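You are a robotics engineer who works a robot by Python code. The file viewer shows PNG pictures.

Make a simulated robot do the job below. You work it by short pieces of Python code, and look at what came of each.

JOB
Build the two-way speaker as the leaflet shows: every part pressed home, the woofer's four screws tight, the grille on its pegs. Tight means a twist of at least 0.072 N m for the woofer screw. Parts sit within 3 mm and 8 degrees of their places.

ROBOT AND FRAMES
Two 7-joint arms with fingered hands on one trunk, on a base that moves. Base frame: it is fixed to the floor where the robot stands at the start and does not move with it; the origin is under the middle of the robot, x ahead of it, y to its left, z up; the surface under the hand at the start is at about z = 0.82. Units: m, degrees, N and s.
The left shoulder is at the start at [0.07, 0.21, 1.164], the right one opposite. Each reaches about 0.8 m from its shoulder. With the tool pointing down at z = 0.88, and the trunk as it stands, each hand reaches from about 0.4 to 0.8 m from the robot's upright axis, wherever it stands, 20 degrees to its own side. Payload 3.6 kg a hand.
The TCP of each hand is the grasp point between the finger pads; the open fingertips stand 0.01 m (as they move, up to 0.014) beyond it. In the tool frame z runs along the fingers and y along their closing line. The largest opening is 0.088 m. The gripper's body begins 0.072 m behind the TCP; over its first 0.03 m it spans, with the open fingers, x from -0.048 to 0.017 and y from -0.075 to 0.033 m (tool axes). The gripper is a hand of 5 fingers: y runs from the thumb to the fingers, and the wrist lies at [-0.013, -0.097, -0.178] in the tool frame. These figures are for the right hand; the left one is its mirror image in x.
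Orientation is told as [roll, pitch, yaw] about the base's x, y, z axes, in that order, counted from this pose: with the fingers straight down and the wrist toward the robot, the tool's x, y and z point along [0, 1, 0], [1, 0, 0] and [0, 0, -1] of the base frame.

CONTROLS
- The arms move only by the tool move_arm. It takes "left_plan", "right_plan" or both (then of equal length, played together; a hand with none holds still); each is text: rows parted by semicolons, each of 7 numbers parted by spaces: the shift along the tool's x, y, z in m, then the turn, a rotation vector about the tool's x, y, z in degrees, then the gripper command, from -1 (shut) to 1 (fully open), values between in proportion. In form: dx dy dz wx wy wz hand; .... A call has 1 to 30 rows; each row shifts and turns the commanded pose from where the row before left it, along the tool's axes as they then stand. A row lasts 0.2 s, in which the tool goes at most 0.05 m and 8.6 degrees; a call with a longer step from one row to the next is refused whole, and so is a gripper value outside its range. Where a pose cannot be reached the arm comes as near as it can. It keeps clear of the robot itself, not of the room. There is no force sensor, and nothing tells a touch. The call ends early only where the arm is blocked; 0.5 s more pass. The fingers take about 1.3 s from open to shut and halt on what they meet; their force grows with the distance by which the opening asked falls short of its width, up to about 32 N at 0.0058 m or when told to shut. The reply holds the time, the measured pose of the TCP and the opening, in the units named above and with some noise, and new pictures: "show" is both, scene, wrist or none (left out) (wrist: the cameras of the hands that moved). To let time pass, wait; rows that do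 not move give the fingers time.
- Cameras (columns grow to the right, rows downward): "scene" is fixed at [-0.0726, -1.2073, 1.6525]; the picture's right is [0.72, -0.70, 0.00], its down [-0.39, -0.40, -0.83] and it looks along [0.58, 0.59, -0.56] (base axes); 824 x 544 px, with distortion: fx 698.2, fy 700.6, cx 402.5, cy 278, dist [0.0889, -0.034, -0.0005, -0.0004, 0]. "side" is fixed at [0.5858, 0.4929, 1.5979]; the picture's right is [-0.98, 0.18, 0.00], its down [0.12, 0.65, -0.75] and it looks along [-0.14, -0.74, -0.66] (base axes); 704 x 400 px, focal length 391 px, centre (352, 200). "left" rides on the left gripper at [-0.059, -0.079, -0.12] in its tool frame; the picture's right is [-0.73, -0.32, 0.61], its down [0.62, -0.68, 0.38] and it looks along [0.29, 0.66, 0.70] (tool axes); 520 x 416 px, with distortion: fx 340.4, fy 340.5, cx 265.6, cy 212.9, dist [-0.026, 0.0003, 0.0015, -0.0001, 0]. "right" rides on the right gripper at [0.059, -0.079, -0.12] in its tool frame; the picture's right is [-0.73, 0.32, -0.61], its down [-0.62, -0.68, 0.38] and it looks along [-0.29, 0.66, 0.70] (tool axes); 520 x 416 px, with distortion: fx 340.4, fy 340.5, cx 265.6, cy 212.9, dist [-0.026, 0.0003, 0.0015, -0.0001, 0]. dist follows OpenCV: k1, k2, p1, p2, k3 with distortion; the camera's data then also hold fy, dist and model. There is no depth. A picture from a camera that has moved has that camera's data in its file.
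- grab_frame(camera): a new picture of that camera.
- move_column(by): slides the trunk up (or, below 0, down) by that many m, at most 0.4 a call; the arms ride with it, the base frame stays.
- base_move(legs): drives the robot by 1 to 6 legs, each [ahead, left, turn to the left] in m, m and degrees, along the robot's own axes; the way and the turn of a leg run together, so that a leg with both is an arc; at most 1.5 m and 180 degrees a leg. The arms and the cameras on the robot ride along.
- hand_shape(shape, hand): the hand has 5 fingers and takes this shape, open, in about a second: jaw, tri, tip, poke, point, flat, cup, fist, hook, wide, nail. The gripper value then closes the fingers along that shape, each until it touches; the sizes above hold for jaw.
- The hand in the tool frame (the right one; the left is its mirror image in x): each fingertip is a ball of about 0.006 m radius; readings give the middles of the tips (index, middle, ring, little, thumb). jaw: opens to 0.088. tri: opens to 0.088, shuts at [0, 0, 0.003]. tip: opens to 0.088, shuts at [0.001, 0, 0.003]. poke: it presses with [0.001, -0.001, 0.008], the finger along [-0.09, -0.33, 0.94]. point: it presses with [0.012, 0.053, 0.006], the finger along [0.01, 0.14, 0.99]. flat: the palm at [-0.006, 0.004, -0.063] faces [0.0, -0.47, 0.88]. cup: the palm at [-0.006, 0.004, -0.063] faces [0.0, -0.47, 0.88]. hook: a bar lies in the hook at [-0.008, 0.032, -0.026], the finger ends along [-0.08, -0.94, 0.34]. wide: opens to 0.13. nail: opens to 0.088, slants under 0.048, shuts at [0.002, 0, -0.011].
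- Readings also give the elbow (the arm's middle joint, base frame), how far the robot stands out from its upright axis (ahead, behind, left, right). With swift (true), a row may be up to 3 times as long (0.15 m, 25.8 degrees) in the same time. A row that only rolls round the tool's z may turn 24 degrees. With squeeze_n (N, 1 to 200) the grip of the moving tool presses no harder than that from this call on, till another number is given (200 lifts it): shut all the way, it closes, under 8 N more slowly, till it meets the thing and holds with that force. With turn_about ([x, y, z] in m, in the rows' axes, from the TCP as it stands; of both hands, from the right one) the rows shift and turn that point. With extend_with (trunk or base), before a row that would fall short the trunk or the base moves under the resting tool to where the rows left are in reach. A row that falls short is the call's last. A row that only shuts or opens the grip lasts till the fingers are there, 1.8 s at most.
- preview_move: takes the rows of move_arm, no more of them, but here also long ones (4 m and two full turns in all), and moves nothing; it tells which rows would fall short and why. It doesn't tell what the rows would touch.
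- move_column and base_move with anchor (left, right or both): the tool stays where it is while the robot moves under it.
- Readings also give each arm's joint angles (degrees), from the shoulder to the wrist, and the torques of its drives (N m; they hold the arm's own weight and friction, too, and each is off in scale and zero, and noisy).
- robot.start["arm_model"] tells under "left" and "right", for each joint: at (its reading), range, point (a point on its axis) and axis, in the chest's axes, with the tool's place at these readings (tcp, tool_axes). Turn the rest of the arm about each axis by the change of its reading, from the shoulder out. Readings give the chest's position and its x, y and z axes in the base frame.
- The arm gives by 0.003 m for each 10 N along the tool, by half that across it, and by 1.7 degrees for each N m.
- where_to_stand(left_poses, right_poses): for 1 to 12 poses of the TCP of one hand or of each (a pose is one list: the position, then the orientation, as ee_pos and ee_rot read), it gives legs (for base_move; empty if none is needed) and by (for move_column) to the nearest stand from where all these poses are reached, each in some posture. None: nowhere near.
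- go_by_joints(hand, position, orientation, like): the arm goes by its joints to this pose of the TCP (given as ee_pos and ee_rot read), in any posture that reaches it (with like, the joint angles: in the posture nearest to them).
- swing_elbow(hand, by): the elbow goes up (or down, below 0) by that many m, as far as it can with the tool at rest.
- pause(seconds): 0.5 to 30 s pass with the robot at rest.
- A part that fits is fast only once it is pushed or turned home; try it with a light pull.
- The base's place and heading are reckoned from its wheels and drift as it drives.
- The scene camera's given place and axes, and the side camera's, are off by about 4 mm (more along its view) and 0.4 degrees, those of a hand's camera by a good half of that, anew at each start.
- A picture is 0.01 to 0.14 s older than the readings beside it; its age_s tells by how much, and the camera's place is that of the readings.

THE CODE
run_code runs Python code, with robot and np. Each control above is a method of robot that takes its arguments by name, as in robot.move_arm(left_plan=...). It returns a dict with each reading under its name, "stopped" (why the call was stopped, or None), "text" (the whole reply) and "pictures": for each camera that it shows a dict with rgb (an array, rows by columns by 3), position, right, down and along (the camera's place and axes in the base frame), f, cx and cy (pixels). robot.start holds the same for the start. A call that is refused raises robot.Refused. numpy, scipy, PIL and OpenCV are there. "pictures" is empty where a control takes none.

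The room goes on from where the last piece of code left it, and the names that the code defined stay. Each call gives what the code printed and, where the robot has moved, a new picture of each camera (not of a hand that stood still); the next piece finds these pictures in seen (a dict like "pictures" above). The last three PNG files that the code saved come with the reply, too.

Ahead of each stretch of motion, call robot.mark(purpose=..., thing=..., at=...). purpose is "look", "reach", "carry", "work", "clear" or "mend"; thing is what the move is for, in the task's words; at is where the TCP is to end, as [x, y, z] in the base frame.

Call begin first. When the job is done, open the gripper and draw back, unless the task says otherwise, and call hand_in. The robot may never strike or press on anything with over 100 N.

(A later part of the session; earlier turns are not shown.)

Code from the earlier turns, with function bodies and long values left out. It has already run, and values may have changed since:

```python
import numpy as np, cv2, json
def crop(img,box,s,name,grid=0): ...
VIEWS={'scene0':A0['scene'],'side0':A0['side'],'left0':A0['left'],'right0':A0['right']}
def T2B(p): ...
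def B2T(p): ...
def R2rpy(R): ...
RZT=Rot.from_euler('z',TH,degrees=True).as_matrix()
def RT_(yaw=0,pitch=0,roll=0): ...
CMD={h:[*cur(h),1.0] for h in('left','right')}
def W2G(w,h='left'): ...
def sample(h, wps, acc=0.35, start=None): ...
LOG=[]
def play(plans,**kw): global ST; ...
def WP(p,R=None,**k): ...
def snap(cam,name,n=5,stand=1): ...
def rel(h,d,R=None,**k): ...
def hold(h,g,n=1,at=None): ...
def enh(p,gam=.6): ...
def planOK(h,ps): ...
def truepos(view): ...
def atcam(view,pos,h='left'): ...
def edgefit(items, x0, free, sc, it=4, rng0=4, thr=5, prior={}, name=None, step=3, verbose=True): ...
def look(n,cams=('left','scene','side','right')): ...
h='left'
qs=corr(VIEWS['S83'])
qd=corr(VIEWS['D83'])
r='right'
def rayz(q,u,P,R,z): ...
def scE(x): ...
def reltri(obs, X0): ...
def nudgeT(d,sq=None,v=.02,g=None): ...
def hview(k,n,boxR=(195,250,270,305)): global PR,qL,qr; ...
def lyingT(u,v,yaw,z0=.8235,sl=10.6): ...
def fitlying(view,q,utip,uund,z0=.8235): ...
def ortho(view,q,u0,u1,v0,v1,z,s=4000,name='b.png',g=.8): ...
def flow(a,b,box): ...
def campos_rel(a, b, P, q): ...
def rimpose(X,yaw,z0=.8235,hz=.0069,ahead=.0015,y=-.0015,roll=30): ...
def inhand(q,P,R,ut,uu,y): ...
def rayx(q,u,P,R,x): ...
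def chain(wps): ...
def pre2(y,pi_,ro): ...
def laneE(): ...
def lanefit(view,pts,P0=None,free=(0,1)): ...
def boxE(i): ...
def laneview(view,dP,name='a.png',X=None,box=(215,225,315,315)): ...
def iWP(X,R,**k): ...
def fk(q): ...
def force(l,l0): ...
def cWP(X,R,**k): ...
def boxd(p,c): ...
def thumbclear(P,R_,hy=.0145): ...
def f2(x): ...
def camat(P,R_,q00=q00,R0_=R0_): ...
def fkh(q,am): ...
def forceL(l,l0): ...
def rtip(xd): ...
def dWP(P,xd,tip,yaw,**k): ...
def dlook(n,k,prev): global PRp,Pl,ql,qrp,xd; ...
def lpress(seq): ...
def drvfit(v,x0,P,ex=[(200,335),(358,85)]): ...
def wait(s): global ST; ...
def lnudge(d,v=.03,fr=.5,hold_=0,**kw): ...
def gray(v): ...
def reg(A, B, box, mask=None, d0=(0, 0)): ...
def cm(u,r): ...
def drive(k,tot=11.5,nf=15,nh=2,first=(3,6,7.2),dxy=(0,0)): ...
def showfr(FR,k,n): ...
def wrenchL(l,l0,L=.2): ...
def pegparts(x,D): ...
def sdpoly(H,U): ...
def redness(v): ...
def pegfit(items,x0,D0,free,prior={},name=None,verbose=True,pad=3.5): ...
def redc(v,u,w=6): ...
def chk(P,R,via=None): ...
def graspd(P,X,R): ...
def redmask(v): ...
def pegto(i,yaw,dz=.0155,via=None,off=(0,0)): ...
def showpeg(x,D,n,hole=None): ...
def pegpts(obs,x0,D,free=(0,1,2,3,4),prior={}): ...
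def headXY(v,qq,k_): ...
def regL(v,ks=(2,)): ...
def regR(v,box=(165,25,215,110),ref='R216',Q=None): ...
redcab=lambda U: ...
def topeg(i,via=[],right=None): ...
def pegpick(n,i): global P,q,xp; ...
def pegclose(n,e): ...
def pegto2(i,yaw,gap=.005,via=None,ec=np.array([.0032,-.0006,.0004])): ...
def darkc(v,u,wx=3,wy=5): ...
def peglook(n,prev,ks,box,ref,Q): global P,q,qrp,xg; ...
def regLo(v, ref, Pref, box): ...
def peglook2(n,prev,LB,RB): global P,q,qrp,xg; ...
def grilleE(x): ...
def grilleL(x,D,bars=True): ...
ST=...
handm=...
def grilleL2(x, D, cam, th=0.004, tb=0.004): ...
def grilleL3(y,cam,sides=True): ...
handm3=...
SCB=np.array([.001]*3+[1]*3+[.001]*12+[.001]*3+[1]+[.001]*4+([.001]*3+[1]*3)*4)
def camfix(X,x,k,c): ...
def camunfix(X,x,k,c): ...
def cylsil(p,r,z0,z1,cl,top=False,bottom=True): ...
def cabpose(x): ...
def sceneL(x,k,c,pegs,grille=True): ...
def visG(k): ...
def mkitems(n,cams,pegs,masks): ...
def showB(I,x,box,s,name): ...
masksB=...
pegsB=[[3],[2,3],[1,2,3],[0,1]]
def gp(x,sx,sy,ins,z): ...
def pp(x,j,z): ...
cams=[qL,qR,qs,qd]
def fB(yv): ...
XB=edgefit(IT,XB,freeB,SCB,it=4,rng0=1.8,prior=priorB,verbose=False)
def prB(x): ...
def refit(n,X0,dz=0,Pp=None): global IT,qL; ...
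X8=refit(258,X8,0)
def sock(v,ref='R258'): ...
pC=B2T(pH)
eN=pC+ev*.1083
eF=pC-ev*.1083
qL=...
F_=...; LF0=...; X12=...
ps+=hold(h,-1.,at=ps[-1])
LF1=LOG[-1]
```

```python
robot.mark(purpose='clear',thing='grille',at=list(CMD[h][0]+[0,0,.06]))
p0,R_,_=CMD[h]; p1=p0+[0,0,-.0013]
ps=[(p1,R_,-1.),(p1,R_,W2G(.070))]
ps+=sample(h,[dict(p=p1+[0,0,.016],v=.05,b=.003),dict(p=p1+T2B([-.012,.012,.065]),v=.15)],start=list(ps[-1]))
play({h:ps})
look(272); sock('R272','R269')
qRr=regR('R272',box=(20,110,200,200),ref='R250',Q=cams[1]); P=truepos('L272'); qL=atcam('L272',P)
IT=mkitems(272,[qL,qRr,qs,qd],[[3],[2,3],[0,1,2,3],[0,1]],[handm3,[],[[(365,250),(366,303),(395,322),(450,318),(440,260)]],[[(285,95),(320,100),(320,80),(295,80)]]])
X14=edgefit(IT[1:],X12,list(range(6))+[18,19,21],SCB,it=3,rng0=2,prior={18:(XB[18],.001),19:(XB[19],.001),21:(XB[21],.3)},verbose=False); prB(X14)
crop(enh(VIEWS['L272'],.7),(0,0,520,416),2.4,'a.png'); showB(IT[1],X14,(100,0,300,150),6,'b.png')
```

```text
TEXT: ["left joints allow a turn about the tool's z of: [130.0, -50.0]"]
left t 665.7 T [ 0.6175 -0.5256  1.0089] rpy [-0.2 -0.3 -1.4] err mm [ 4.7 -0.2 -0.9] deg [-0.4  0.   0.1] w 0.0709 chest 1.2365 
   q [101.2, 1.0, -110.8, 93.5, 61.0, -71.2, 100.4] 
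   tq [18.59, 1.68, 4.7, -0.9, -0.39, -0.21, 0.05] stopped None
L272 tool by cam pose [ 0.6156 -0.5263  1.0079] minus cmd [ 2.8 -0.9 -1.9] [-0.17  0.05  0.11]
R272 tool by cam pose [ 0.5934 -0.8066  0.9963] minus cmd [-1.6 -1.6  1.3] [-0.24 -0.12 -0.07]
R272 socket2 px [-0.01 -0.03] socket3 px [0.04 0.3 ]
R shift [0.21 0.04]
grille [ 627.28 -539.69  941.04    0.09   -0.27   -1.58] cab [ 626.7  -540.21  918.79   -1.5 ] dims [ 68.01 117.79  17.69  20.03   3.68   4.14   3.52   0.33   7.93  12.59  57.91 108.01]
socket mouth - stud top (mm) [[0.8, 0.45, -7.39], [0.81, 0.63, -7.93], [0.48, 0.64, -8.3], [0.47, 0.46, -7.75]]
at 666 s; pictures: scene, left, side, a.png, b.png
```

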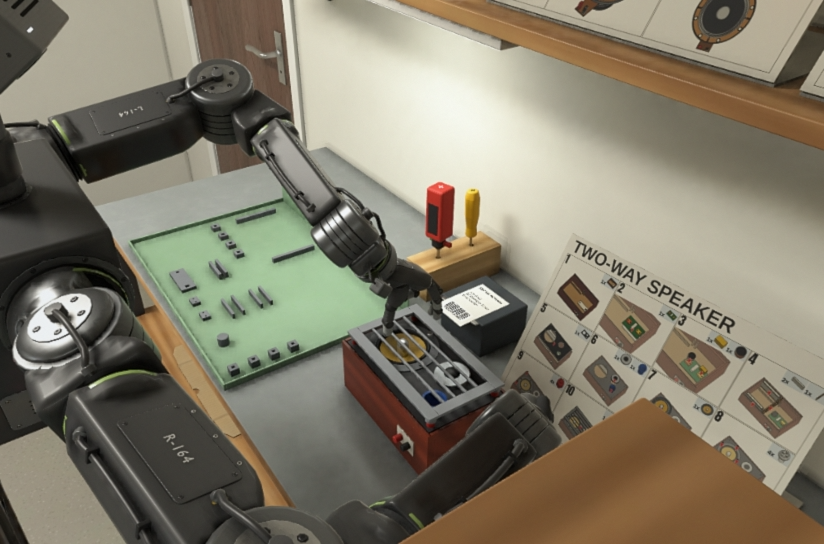

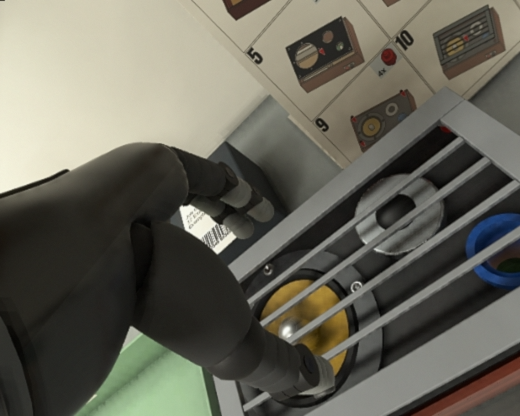

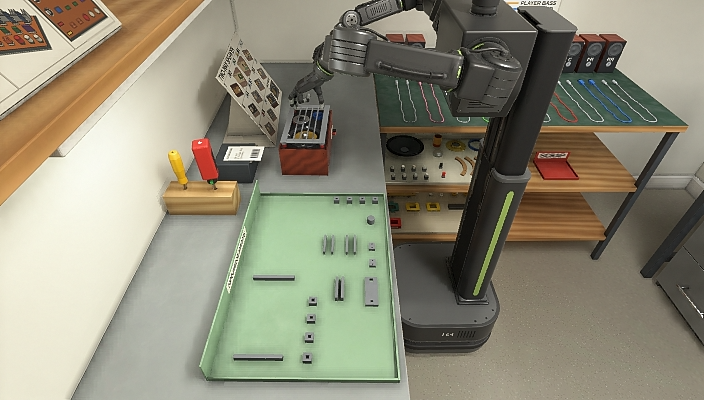

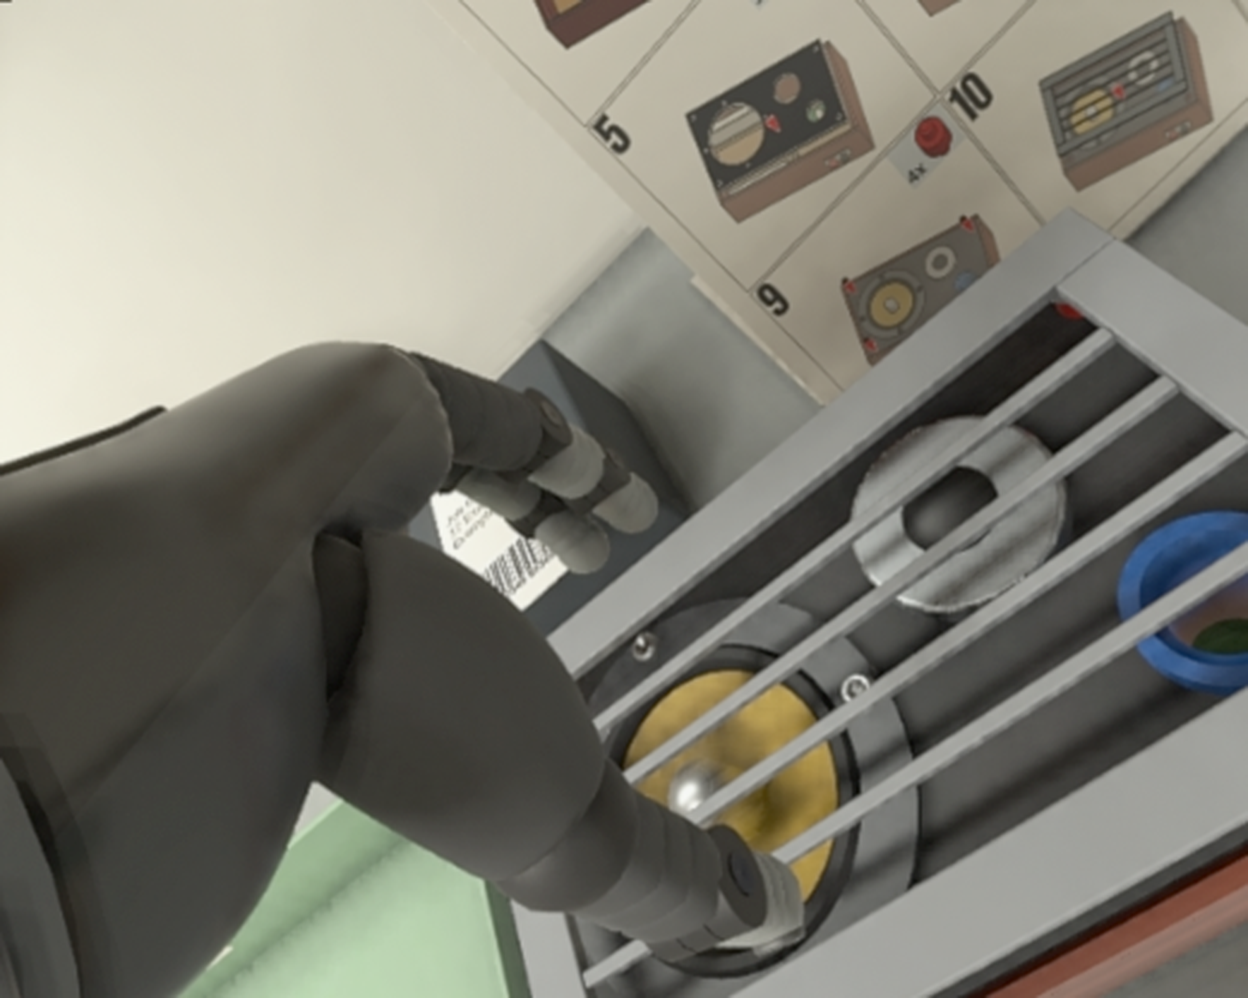

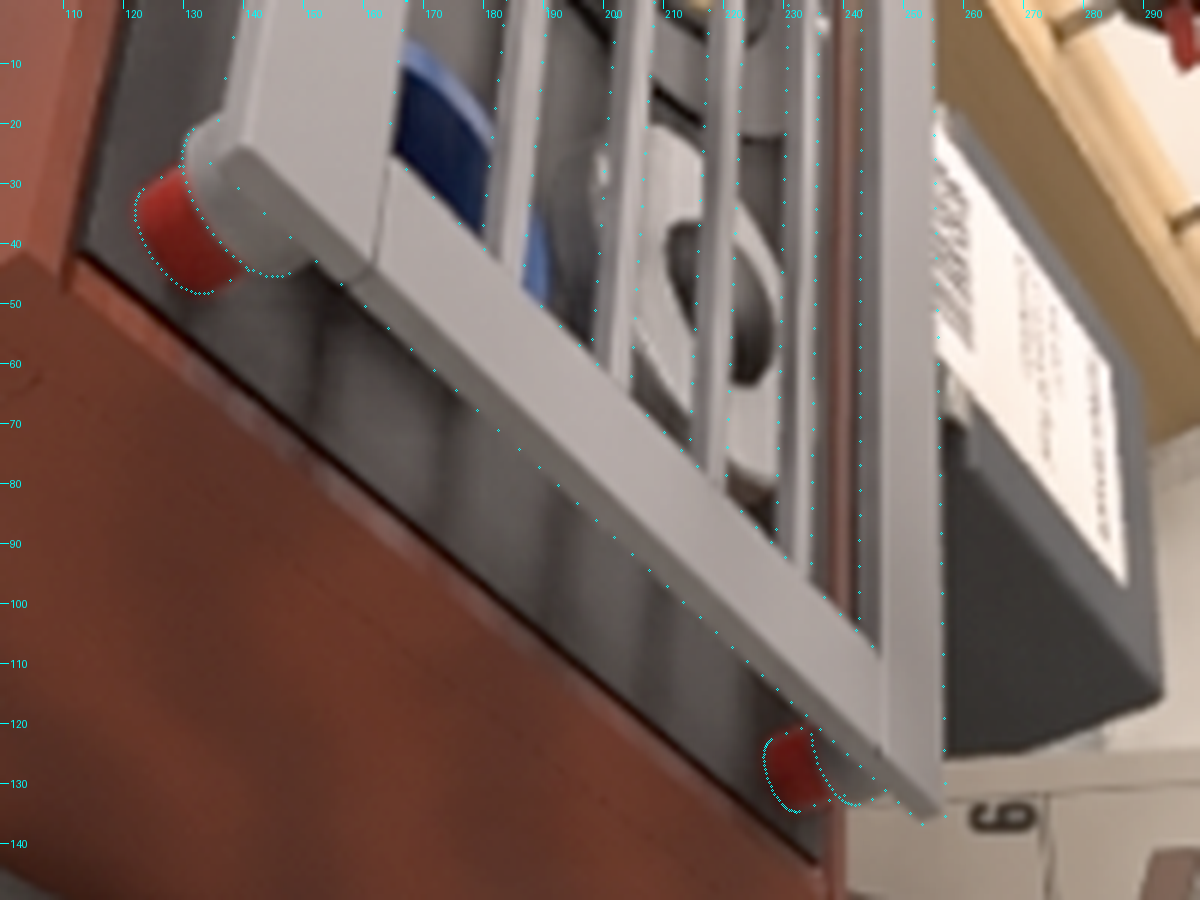

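```python
for n in(256,263,258,266,267,269,272): snap('scene','tmp',n=1) if False else None
for v in('S256','S263','S258','S265','S267','S269','S272'):
    print(v,'near-left corner',(reg(gray('S269'),gray(v),(344,329,362,345))-reg(gray('S269'),gray(v),(338,346,356,390))).round(2),end=' ')
    w='D'+v[1:]; print('side cam near edge',(reg(gray('D269'),gray(w),(280,136,324,146))-reg(gray('D269'),gray(w),(276,152,332,178))).round(3))
print(B2T(CMD[h][0]),B2T(CMD[r][0]),R2rpy(RZT.T@CMD[r][1]))
psL=sample(h,[WP([.56,-.42,1.07],RT_(-2,0,0),g=1.,b=.04),WP([.53,-.27,1.09],RT_(0,0,0),g=1.)])
psR=sample(r,[WP([.565,-.815,1.05],RT_(52,-5,-16),g=-.2,b=.03),WP([.515,-.828,1.13],RT_(30,0,-5),g=1.)])
print(len(psL),len(psR),planOK(h,psL),planOK(r,psR))
print(robot.start['right_ee_pos'],robot.start['right_ee_rot'],robot.start['left_ee_pos'],robot.start['left_ee_rot'])
for l in LOG[228:240]: print(l['time_s'],B2T(np.array(l['right_ee_pos'])),l['right_ee_rot'],l['right_elbow'])
```

```text
S256 near-left corner [ 0.55 -0.2 ] side cam near edge [-0.111 -0.318]
S263 near-left corner [ 0.45 -0.17] side cam near edge [-0.008 -0.343]
S258 near-left corner [0.07 0.02] side cam near edge [-0.022  0.036]
S265 near-left corner [-0.11  0.14] side cam near edge [0.053 0.094]
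S267 near-left corner [0.13 0.29] side cam near edge [-0.013 -0.033]
S269 near-left corner [ 0. -0.] side cam near edge [ 0. -0.]
S272 near-left corner [-0.02  0.03] side cam near edge [0.018 0.086]
[ 0.6128 -0.5255  1.0098] [ 0.595 -0.805  0.995] [-22.  -7.  60.]
10 8 True True
[0.4059, -0.404, 1.1675] [0.1, 0.0, 0.0] [0.5534, -0.02, 1.1505] [0.2, 0.2, 0.1]
531.1 [ 0.5563 -0.6629  1.0027] [-22.3, -6.9, 52.0] [0.0823, -0.9658, 1.2323]
532.5 [ 0.5563 -0.6627  1.0027] [-22.3, -6.9, 52.0] [0.0823, -0.9658, 1.2323]
536.7 [ 0.5572 -0.6645  1.0011] [-22.2, -6.9, 52.0] [0.0811, -0.9679, 1.2337]
537.7 [ 0.5571 -0.6646  1.0011] [-22.2, -6.9, 52.0] [0.0811, -0.9679, 1.2337]
538.8 [ 0.5571 -0.6645  1.001 ] [-22.2, -6.9, 52.0] [0.0811, -0.9679, 1.2337]
540.3 [ 0.5537 -0.6636  1.002 ] [-22.4, -6.9, 51.9] [0.0831, -0.9668, 1.2314]
542.1 [ 0.5571 -0.6652  1.0011] [-22.1, -6.8, 52.0] [0.0833, -0.962, 1.2349]
543.0 [ 0.5572 -0.6652  1.0009] [-22.1, -6.8, 52.0] [0.0833, -0.962, 1.2349]
545.0 [ 0.5572 -0.6652  1.0009] [-22.1, -6.8, 52.0] [0.0833, -0.962, 1.2349]
545.8 [ 0.557  -0.6651  1.001 ] [-22.1, -6.8, 52.0] [0.0833, -0.962, 1.2349]
546.6 [ 0.5568 -0.6651  1.001 ] [-22.2, -6.9, 52.0] [0.0833, -0.962, 1.2349]
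547.9 [ 0.555  -0.6646  1.0021] [-22.2, -6.9, 52.0] [0.0833, -0.962, 1.2349]
at 666 s; pictures: scene, side
```

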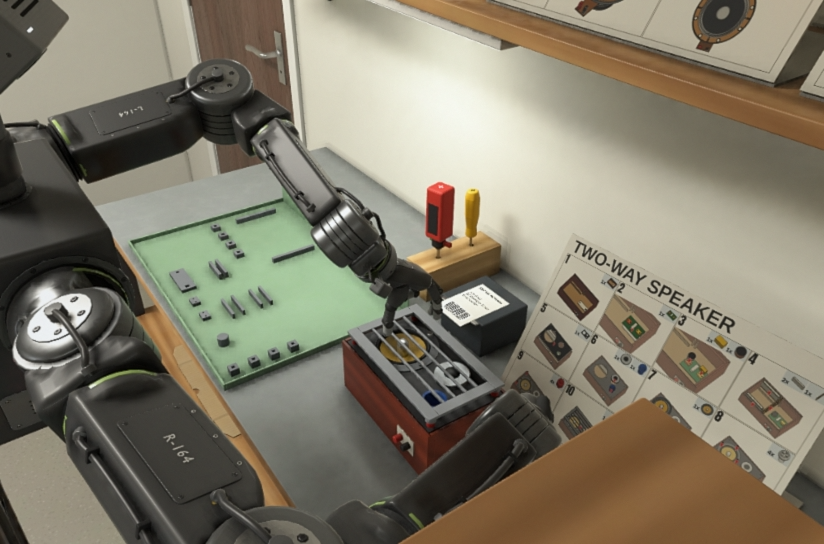

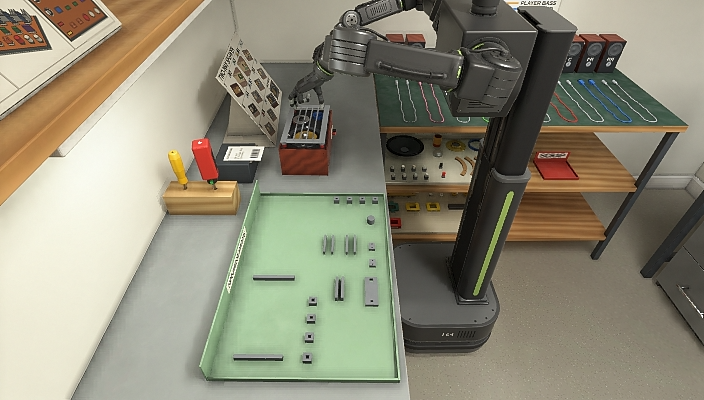

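```python
last=None
for l in LOG:
    if 'right_elbow' not in l: continue
    e=np.array(l['right_elbow'])
    if last is None or np.linalg.norm(e-last)>.06:
        print(l['time_s'],B2T(np.array(l['right_ee_pos'])),l['right_ee_rot'],e,l['robot x, y, heading'],l['chest position'][2]); last=e
print(ST['right_elbow'])
```

```text
8.9 [ 0.486  -0.8272  1.1686] [0.0, 0.1, -9.5] [-0.0444 -0.9305  1.2695] [0.003, -0.4337, -9.6] 1.1654
153.4 [ 0.4854 -0.5864  1.1683] [0.1, 0.1, -9.4] [-0.0017 -0.6921  1.2677] [0.0415, -0.1987, -9.6] 1.1607
167.9 [ 0.4892 -0.8275  1.1684] [0.1, 0.1, -9.2] [-0.0393 -0.9319  1.2655] [-0.0018, -0.4302, -9.3] 1.163
246.5 [ 0.517  -0.8277  1.2387] [0.2, 0.1, -9.2] [-0.0123 -0.9378  1.335 ] [0.0302, -0.4371, -9.3] 1.232
269.4 [ 0.5309 -0.2846  0.8701] [-0.1, 0.0, 34.9] [ 0.3364 -0.7217  1.0911] [0.0302, -0.4371, -9.3] 1.2316
277.5 [ 0.6854 -0.4858  0.9443] [3.0, 0.1, 35.1] [ 0.2937 -0.8507  1.1645] [0.0302, -0.4371, -9.3] 1.234
283.1 [ 0.4963 -0.2875  0.8413] [0.0, 0.1, 34.9] [ 0.3212 -0.7183  1.0742] [0.0302, -0.437, -9.3] 1.2315
288.5 [ 0.636  -0.4315  0.9436] [3.1, 0.3, 35.2] [ 0.3033 -0.8399  1.1556] [0.0302, -0.437, -9.3] 1.2317
290.9 [ 0.5373 -0.3382  0.8429] [12.1, 0.1, 1.1] [ 0.2951 -0.757   1.0517] [0.0302, -0.4371, -9.3] 1.232
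298.1 [ 0.4772 -0.3742  0.8238] [-32.3, 0.1, 20.1] [ 0.3614 -0.576   1.2107] [0.0303, -0.4371, -9.3] 1.2318
302.4 [ 0.4841 -0.3871  0.8256] [30.0, -0.2, 20.4] [ 0.2953 -0.8342  1.1291] [0.0302, -0.4371, -9.3] 1.2332
312.1 [ 0.5084 -0.41    0.8462] [-40.2, 0.2, 52.2] [ 0.3407 -0.7574  1.1316] [0.0302, -0.4371, -9.3] 1.23
313.9 [ 0.4979 -0.2845  0.8509] [-39.2, -2.9, 58.0] [ 0.3295 -0.6805  1.0759] [0.0302, -0.4371, -9.3] 1.2308
344.9 [ 0.6295 -0.5363  0.9407] [0.0, 0.1, 35.4] [ 0.2395 -0.9028  1.1623] [0.0302, -0.4371, -9.3] 1.2321
347.3 [ 0.4943 -0.3233  0.885 ] [-0.1, 0.3, 52.1] [ 0.3132 -0.7745  1.0963] [0.0302, -0.4371, -9.3] 1.2328
359.2 [ 0.4574 -0.2858  0.8581] [0.0, 0.2, 35.2] [ 0.2987 -0.7157  1.0385] [0.0302, -0.4371, -9.3] 1.2317
384.1 [ 0.5217 -0.4343  0.8459] [-40.0, 0.2, 50.4] [ 0.286  -0.8078  1.0705] [0.0302, -0.4371, -9.3] 1.2313
386.9 [ 0.638  -0.5373  0.9381] [-43.1, -3.0, 46.0] [ 0.2047 -0.87    1.058 ] [0.0302, -0.437, -9.3] 1.2313
393.3 [ 0.4203 -0.2874  0.8366] [-0.2, 0.2, 35.2] [ 0.3239 -0.7084  1.0717] [0.0302, -0.437, -9.3] 1.2329
411.9 [ 0.5815 -0.4831  0.937 ] [-37.9, -0.8, 32.1] [ 0.3543 -0.7571  1.2836] [0.0302, -0.437, -9.3] 1.2335
420.2 [ 0.5197 -0.3028  0.8407] [-6.1, 3.8, 170.1] [ 0.3577 -0.5895  1.1752] [0.0302, -0.4371, -9.3] 1.2344
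445.3 [ 0.4796 -0.2175  0.8213] [-3.8, 3.1, 114.4] [ 0.3358 -0.6218  1.0826] [0.0302, -0.437, -9.3] 1.2311
454.3 [ 0.5152 -0.2457  0.8482] [-5.1, -1.0, 52.2] [ 0.3644 -0.5832  1.2598] [0.0302, -0.4371, -9.3] 1.2298
457.6 [ 0.6376 -0.4346  0.9352] [-35.1, -0.9, 34.4] [ 0.3547 -0.7629  1.2429] [0.0302, -0.4371, -9.3] 1.2322
464.7 [ 0.5571 -0.6649  1.0026] [-22.3, -6.9, 52.0] [ 0.0817 -0.964   1.2364] [0.0303, -0.4371, -9.3] 1.2327
[0.043, -0.9645, 1.2282]
at 666 s; pictures: none, as the robot has not moved
```

```python
robot.mark(purpose='clear',thing='finished speaker',at=list(psL[-1][0]))
play({h:list(psL),r:list(psR)})
look(273)
crop(VIEWS['S273'],(0,0,824,544),1.6,'a.png'); crop(enh(VIEWS['S273'],.75),(330,290,520,490),6,'b.png'); crop(VIEWS['D273'],(150,40,410,390),3.5,'c.png')
print('near-left corner',(reg(gray('S269'),gray('S273'),(344,329,362,345))-reg(gray('S269'),gray('S273'),(338,346,356,390))).round(2),'far corner',(reg(gray('S269'),gray('S273'),(420,408,442,424))-reg(gray('S269'),gray('S273'),(390,425,430,455))).round(2))
print(ST['left_width'],ST['right_width'])
```

```text
TEXT: ["left joints allow a turn about the tool's z of: [150.0, -100.0]", "right joints allow a turn about the tool's z of: [40.0, -30.0]"]
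left t 668.8 T [ 0.533  -0.2687  1.087 ] rpy [-0.2  0.4 -0.3] err mm [ 3.   1.3 -3. ] deg [-0.2  0.4 -0.3] w 0.0878 chest 1.233 
   q [127.6, 52.1, -123.0, 138.5, 65.0, -68.1, 90.5] 
   tq [12.23, -4.1, 3.79, -1.11, -0.45, -0.02, 0.09] stopped None
right t 668.8 T [ 0.5121 -0.8271  1.1313] rpy [-5.   0.1 30.1] err mm [-2.9  0.9  1.3] deg [-0.1  0.1  0.1] w 0.0858 chest 1.233 
   q [115.8, 100.6, -96.9, 119.9, 96.7, -71.1, -10.7] 
   tq [3.55, -5.47, 5.91, 0.23, 0.04, 0.46, 0.06] stopped None
L273 tool by cam pose [ 0.5324 -0.2706  1.0867] minus cmd [ 2.4 -0.6 -3.3] [-0.17  0.42 -0.11]
R273 tool by cam pose [ 0.5134 -0.8257  1.1318] minus cmd [-1.6  2.3  1.8] [-0.23  0.02  0.16]
near-left corner [-0.14 -0.05] far corner [-4.18  8.56]
0.0878 0.0858
at 669 s; pictures: scene, right, left, side, a.png, b.png, c.png
```

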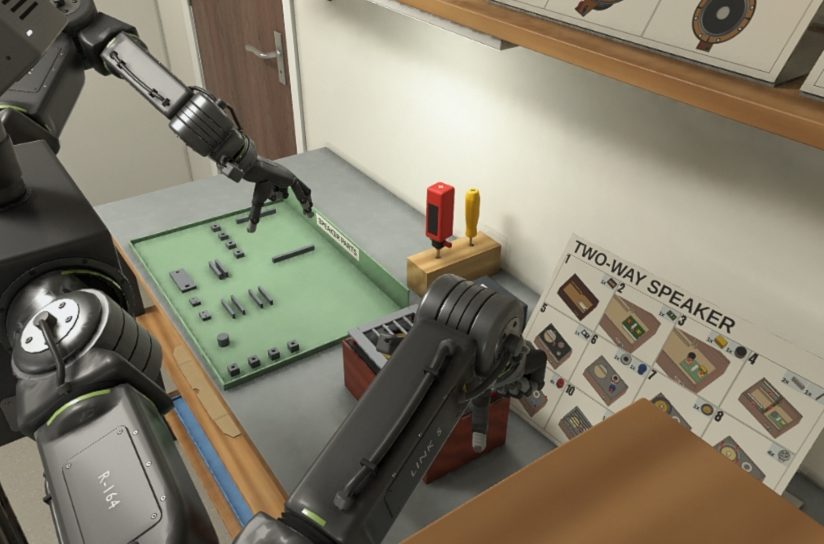

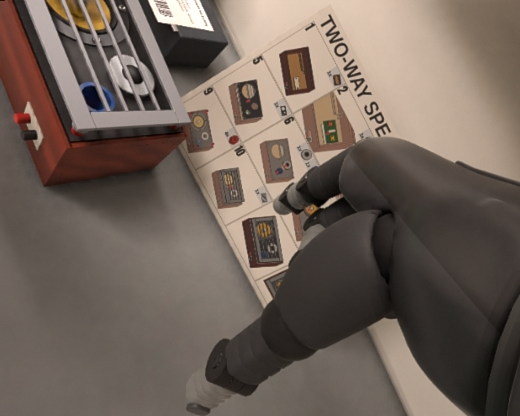

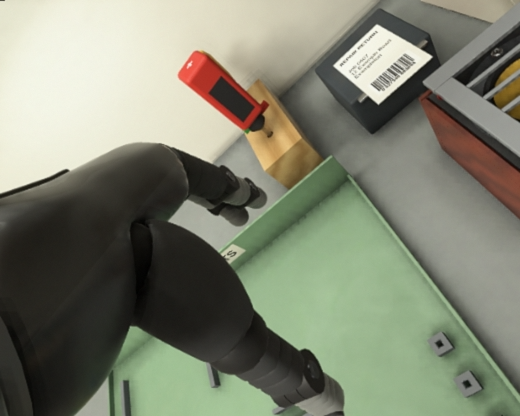

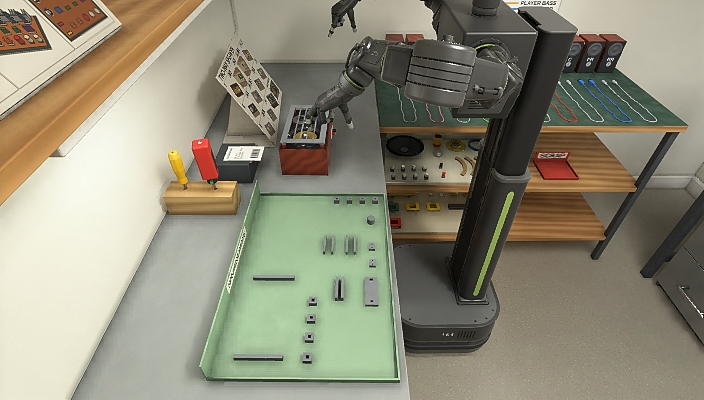

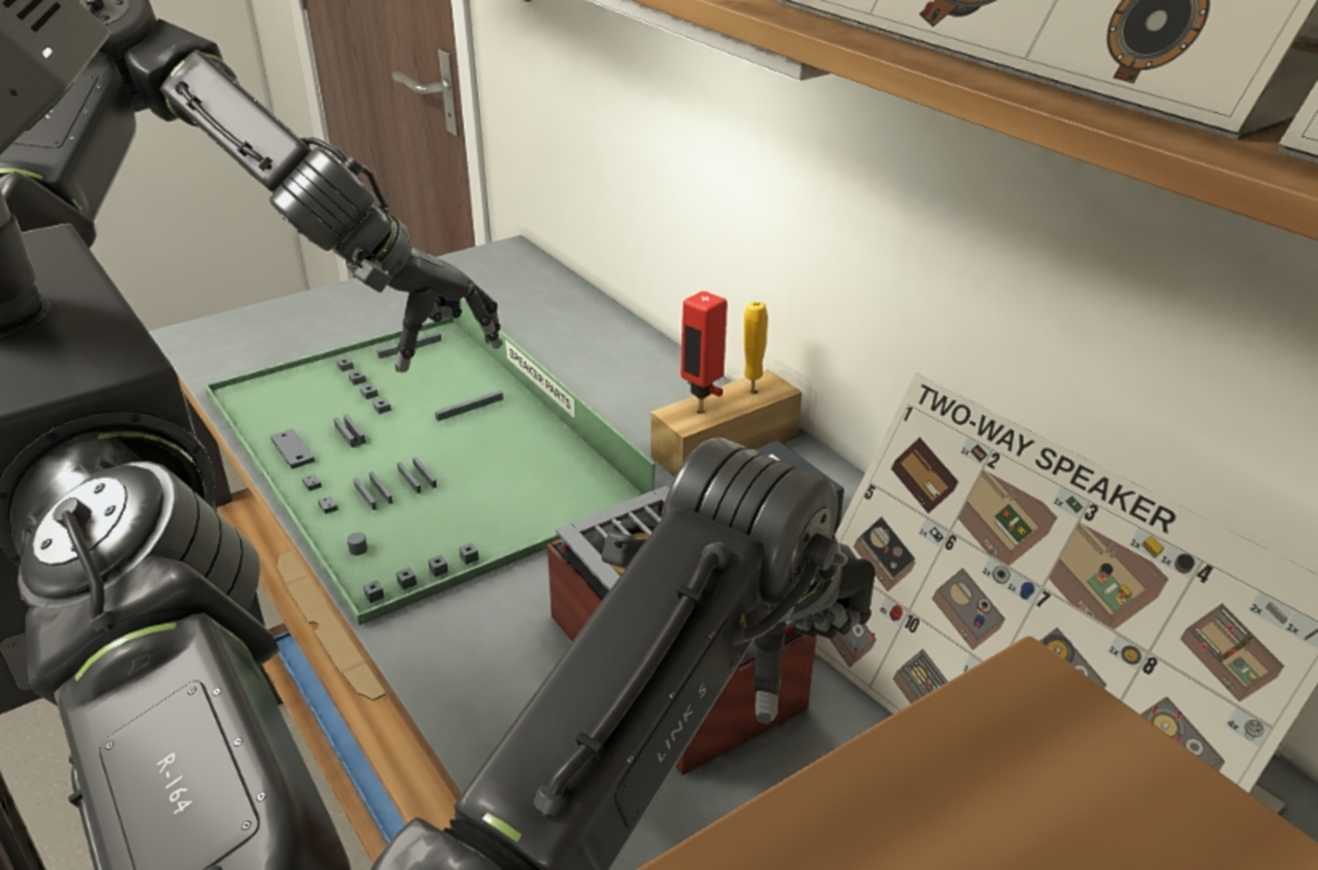

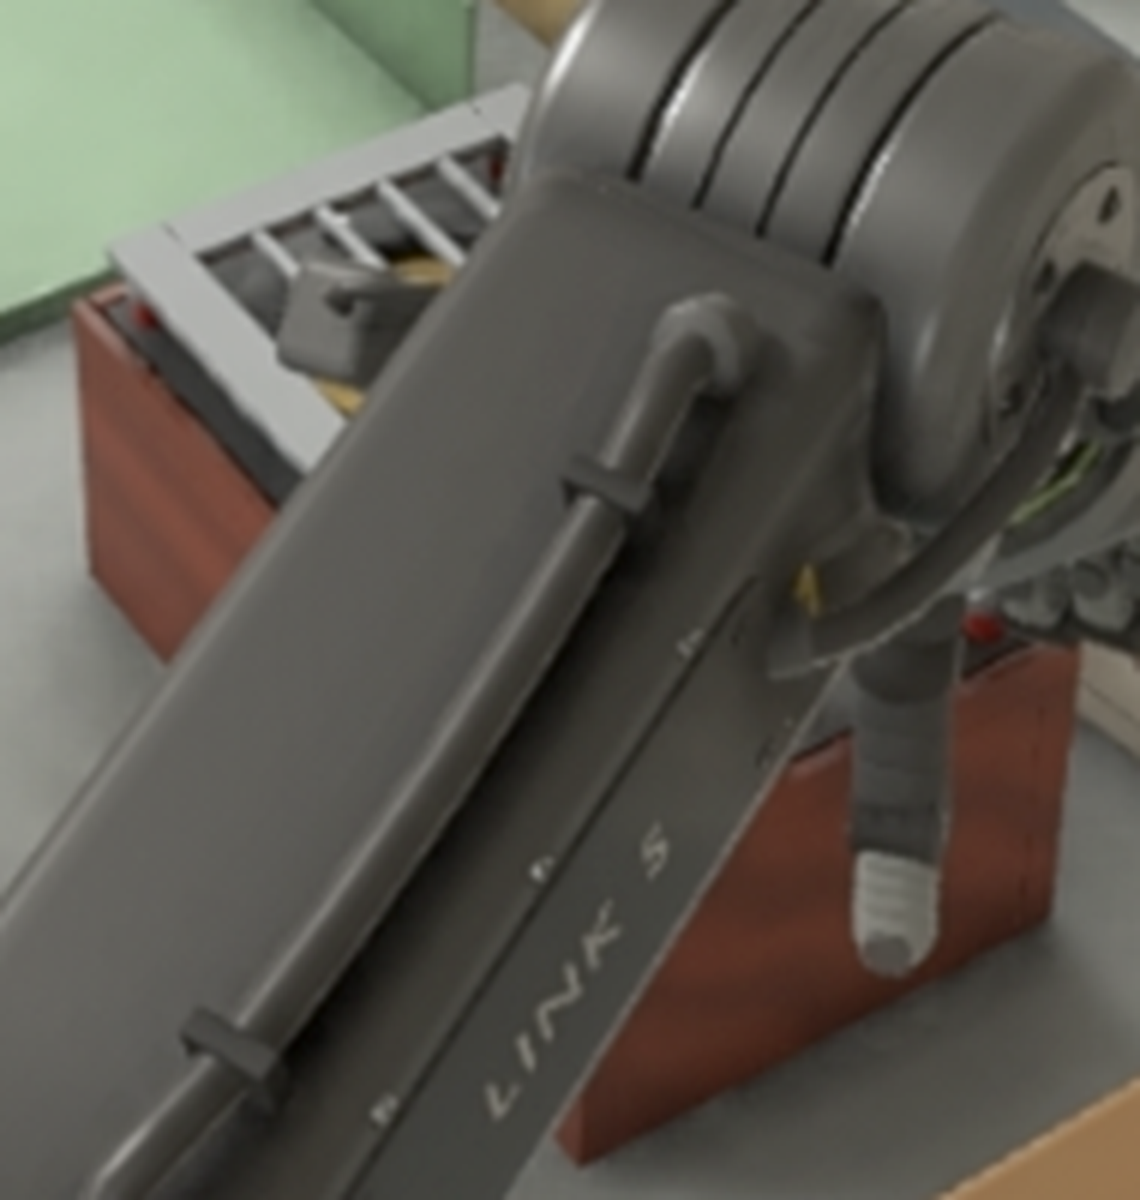

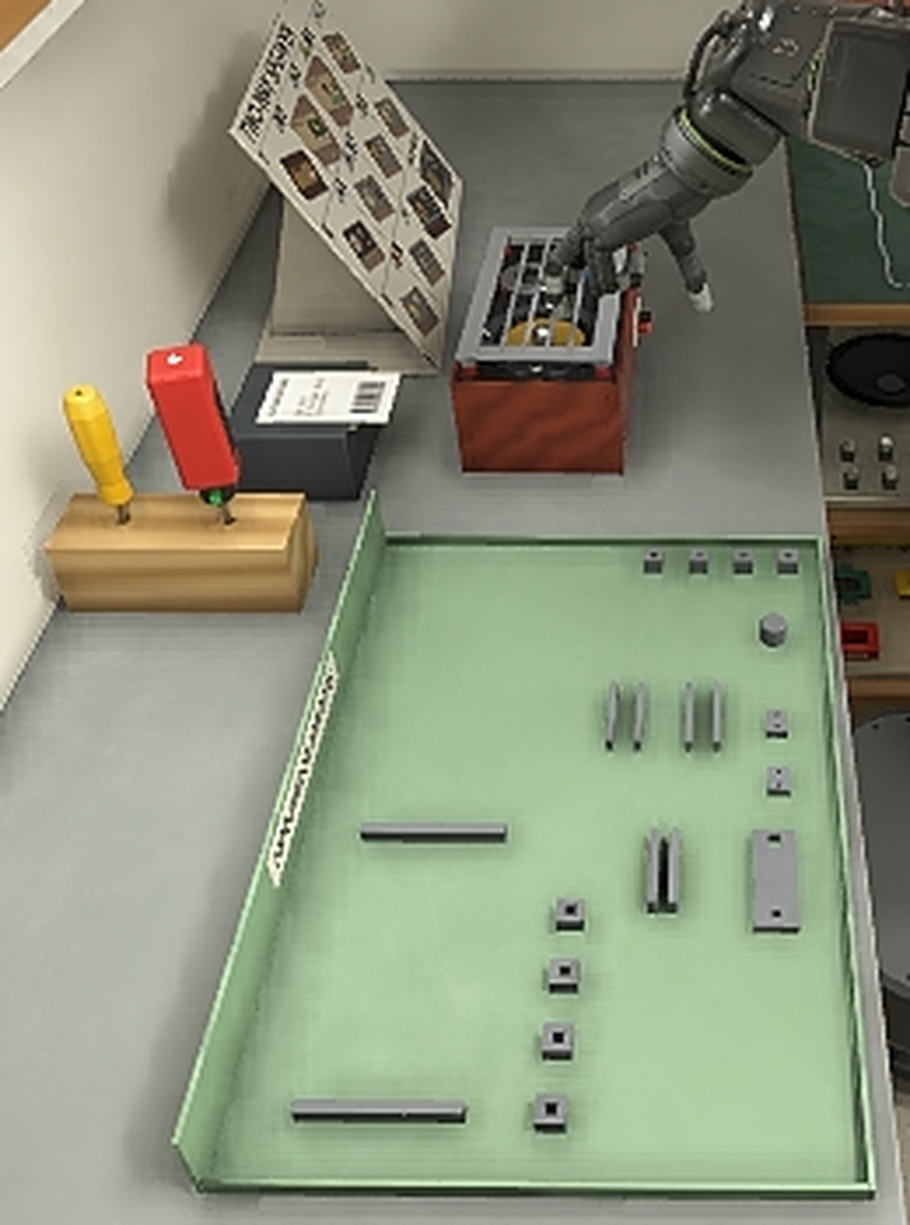

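Request:
hand_in()

```text
Handed in.
```

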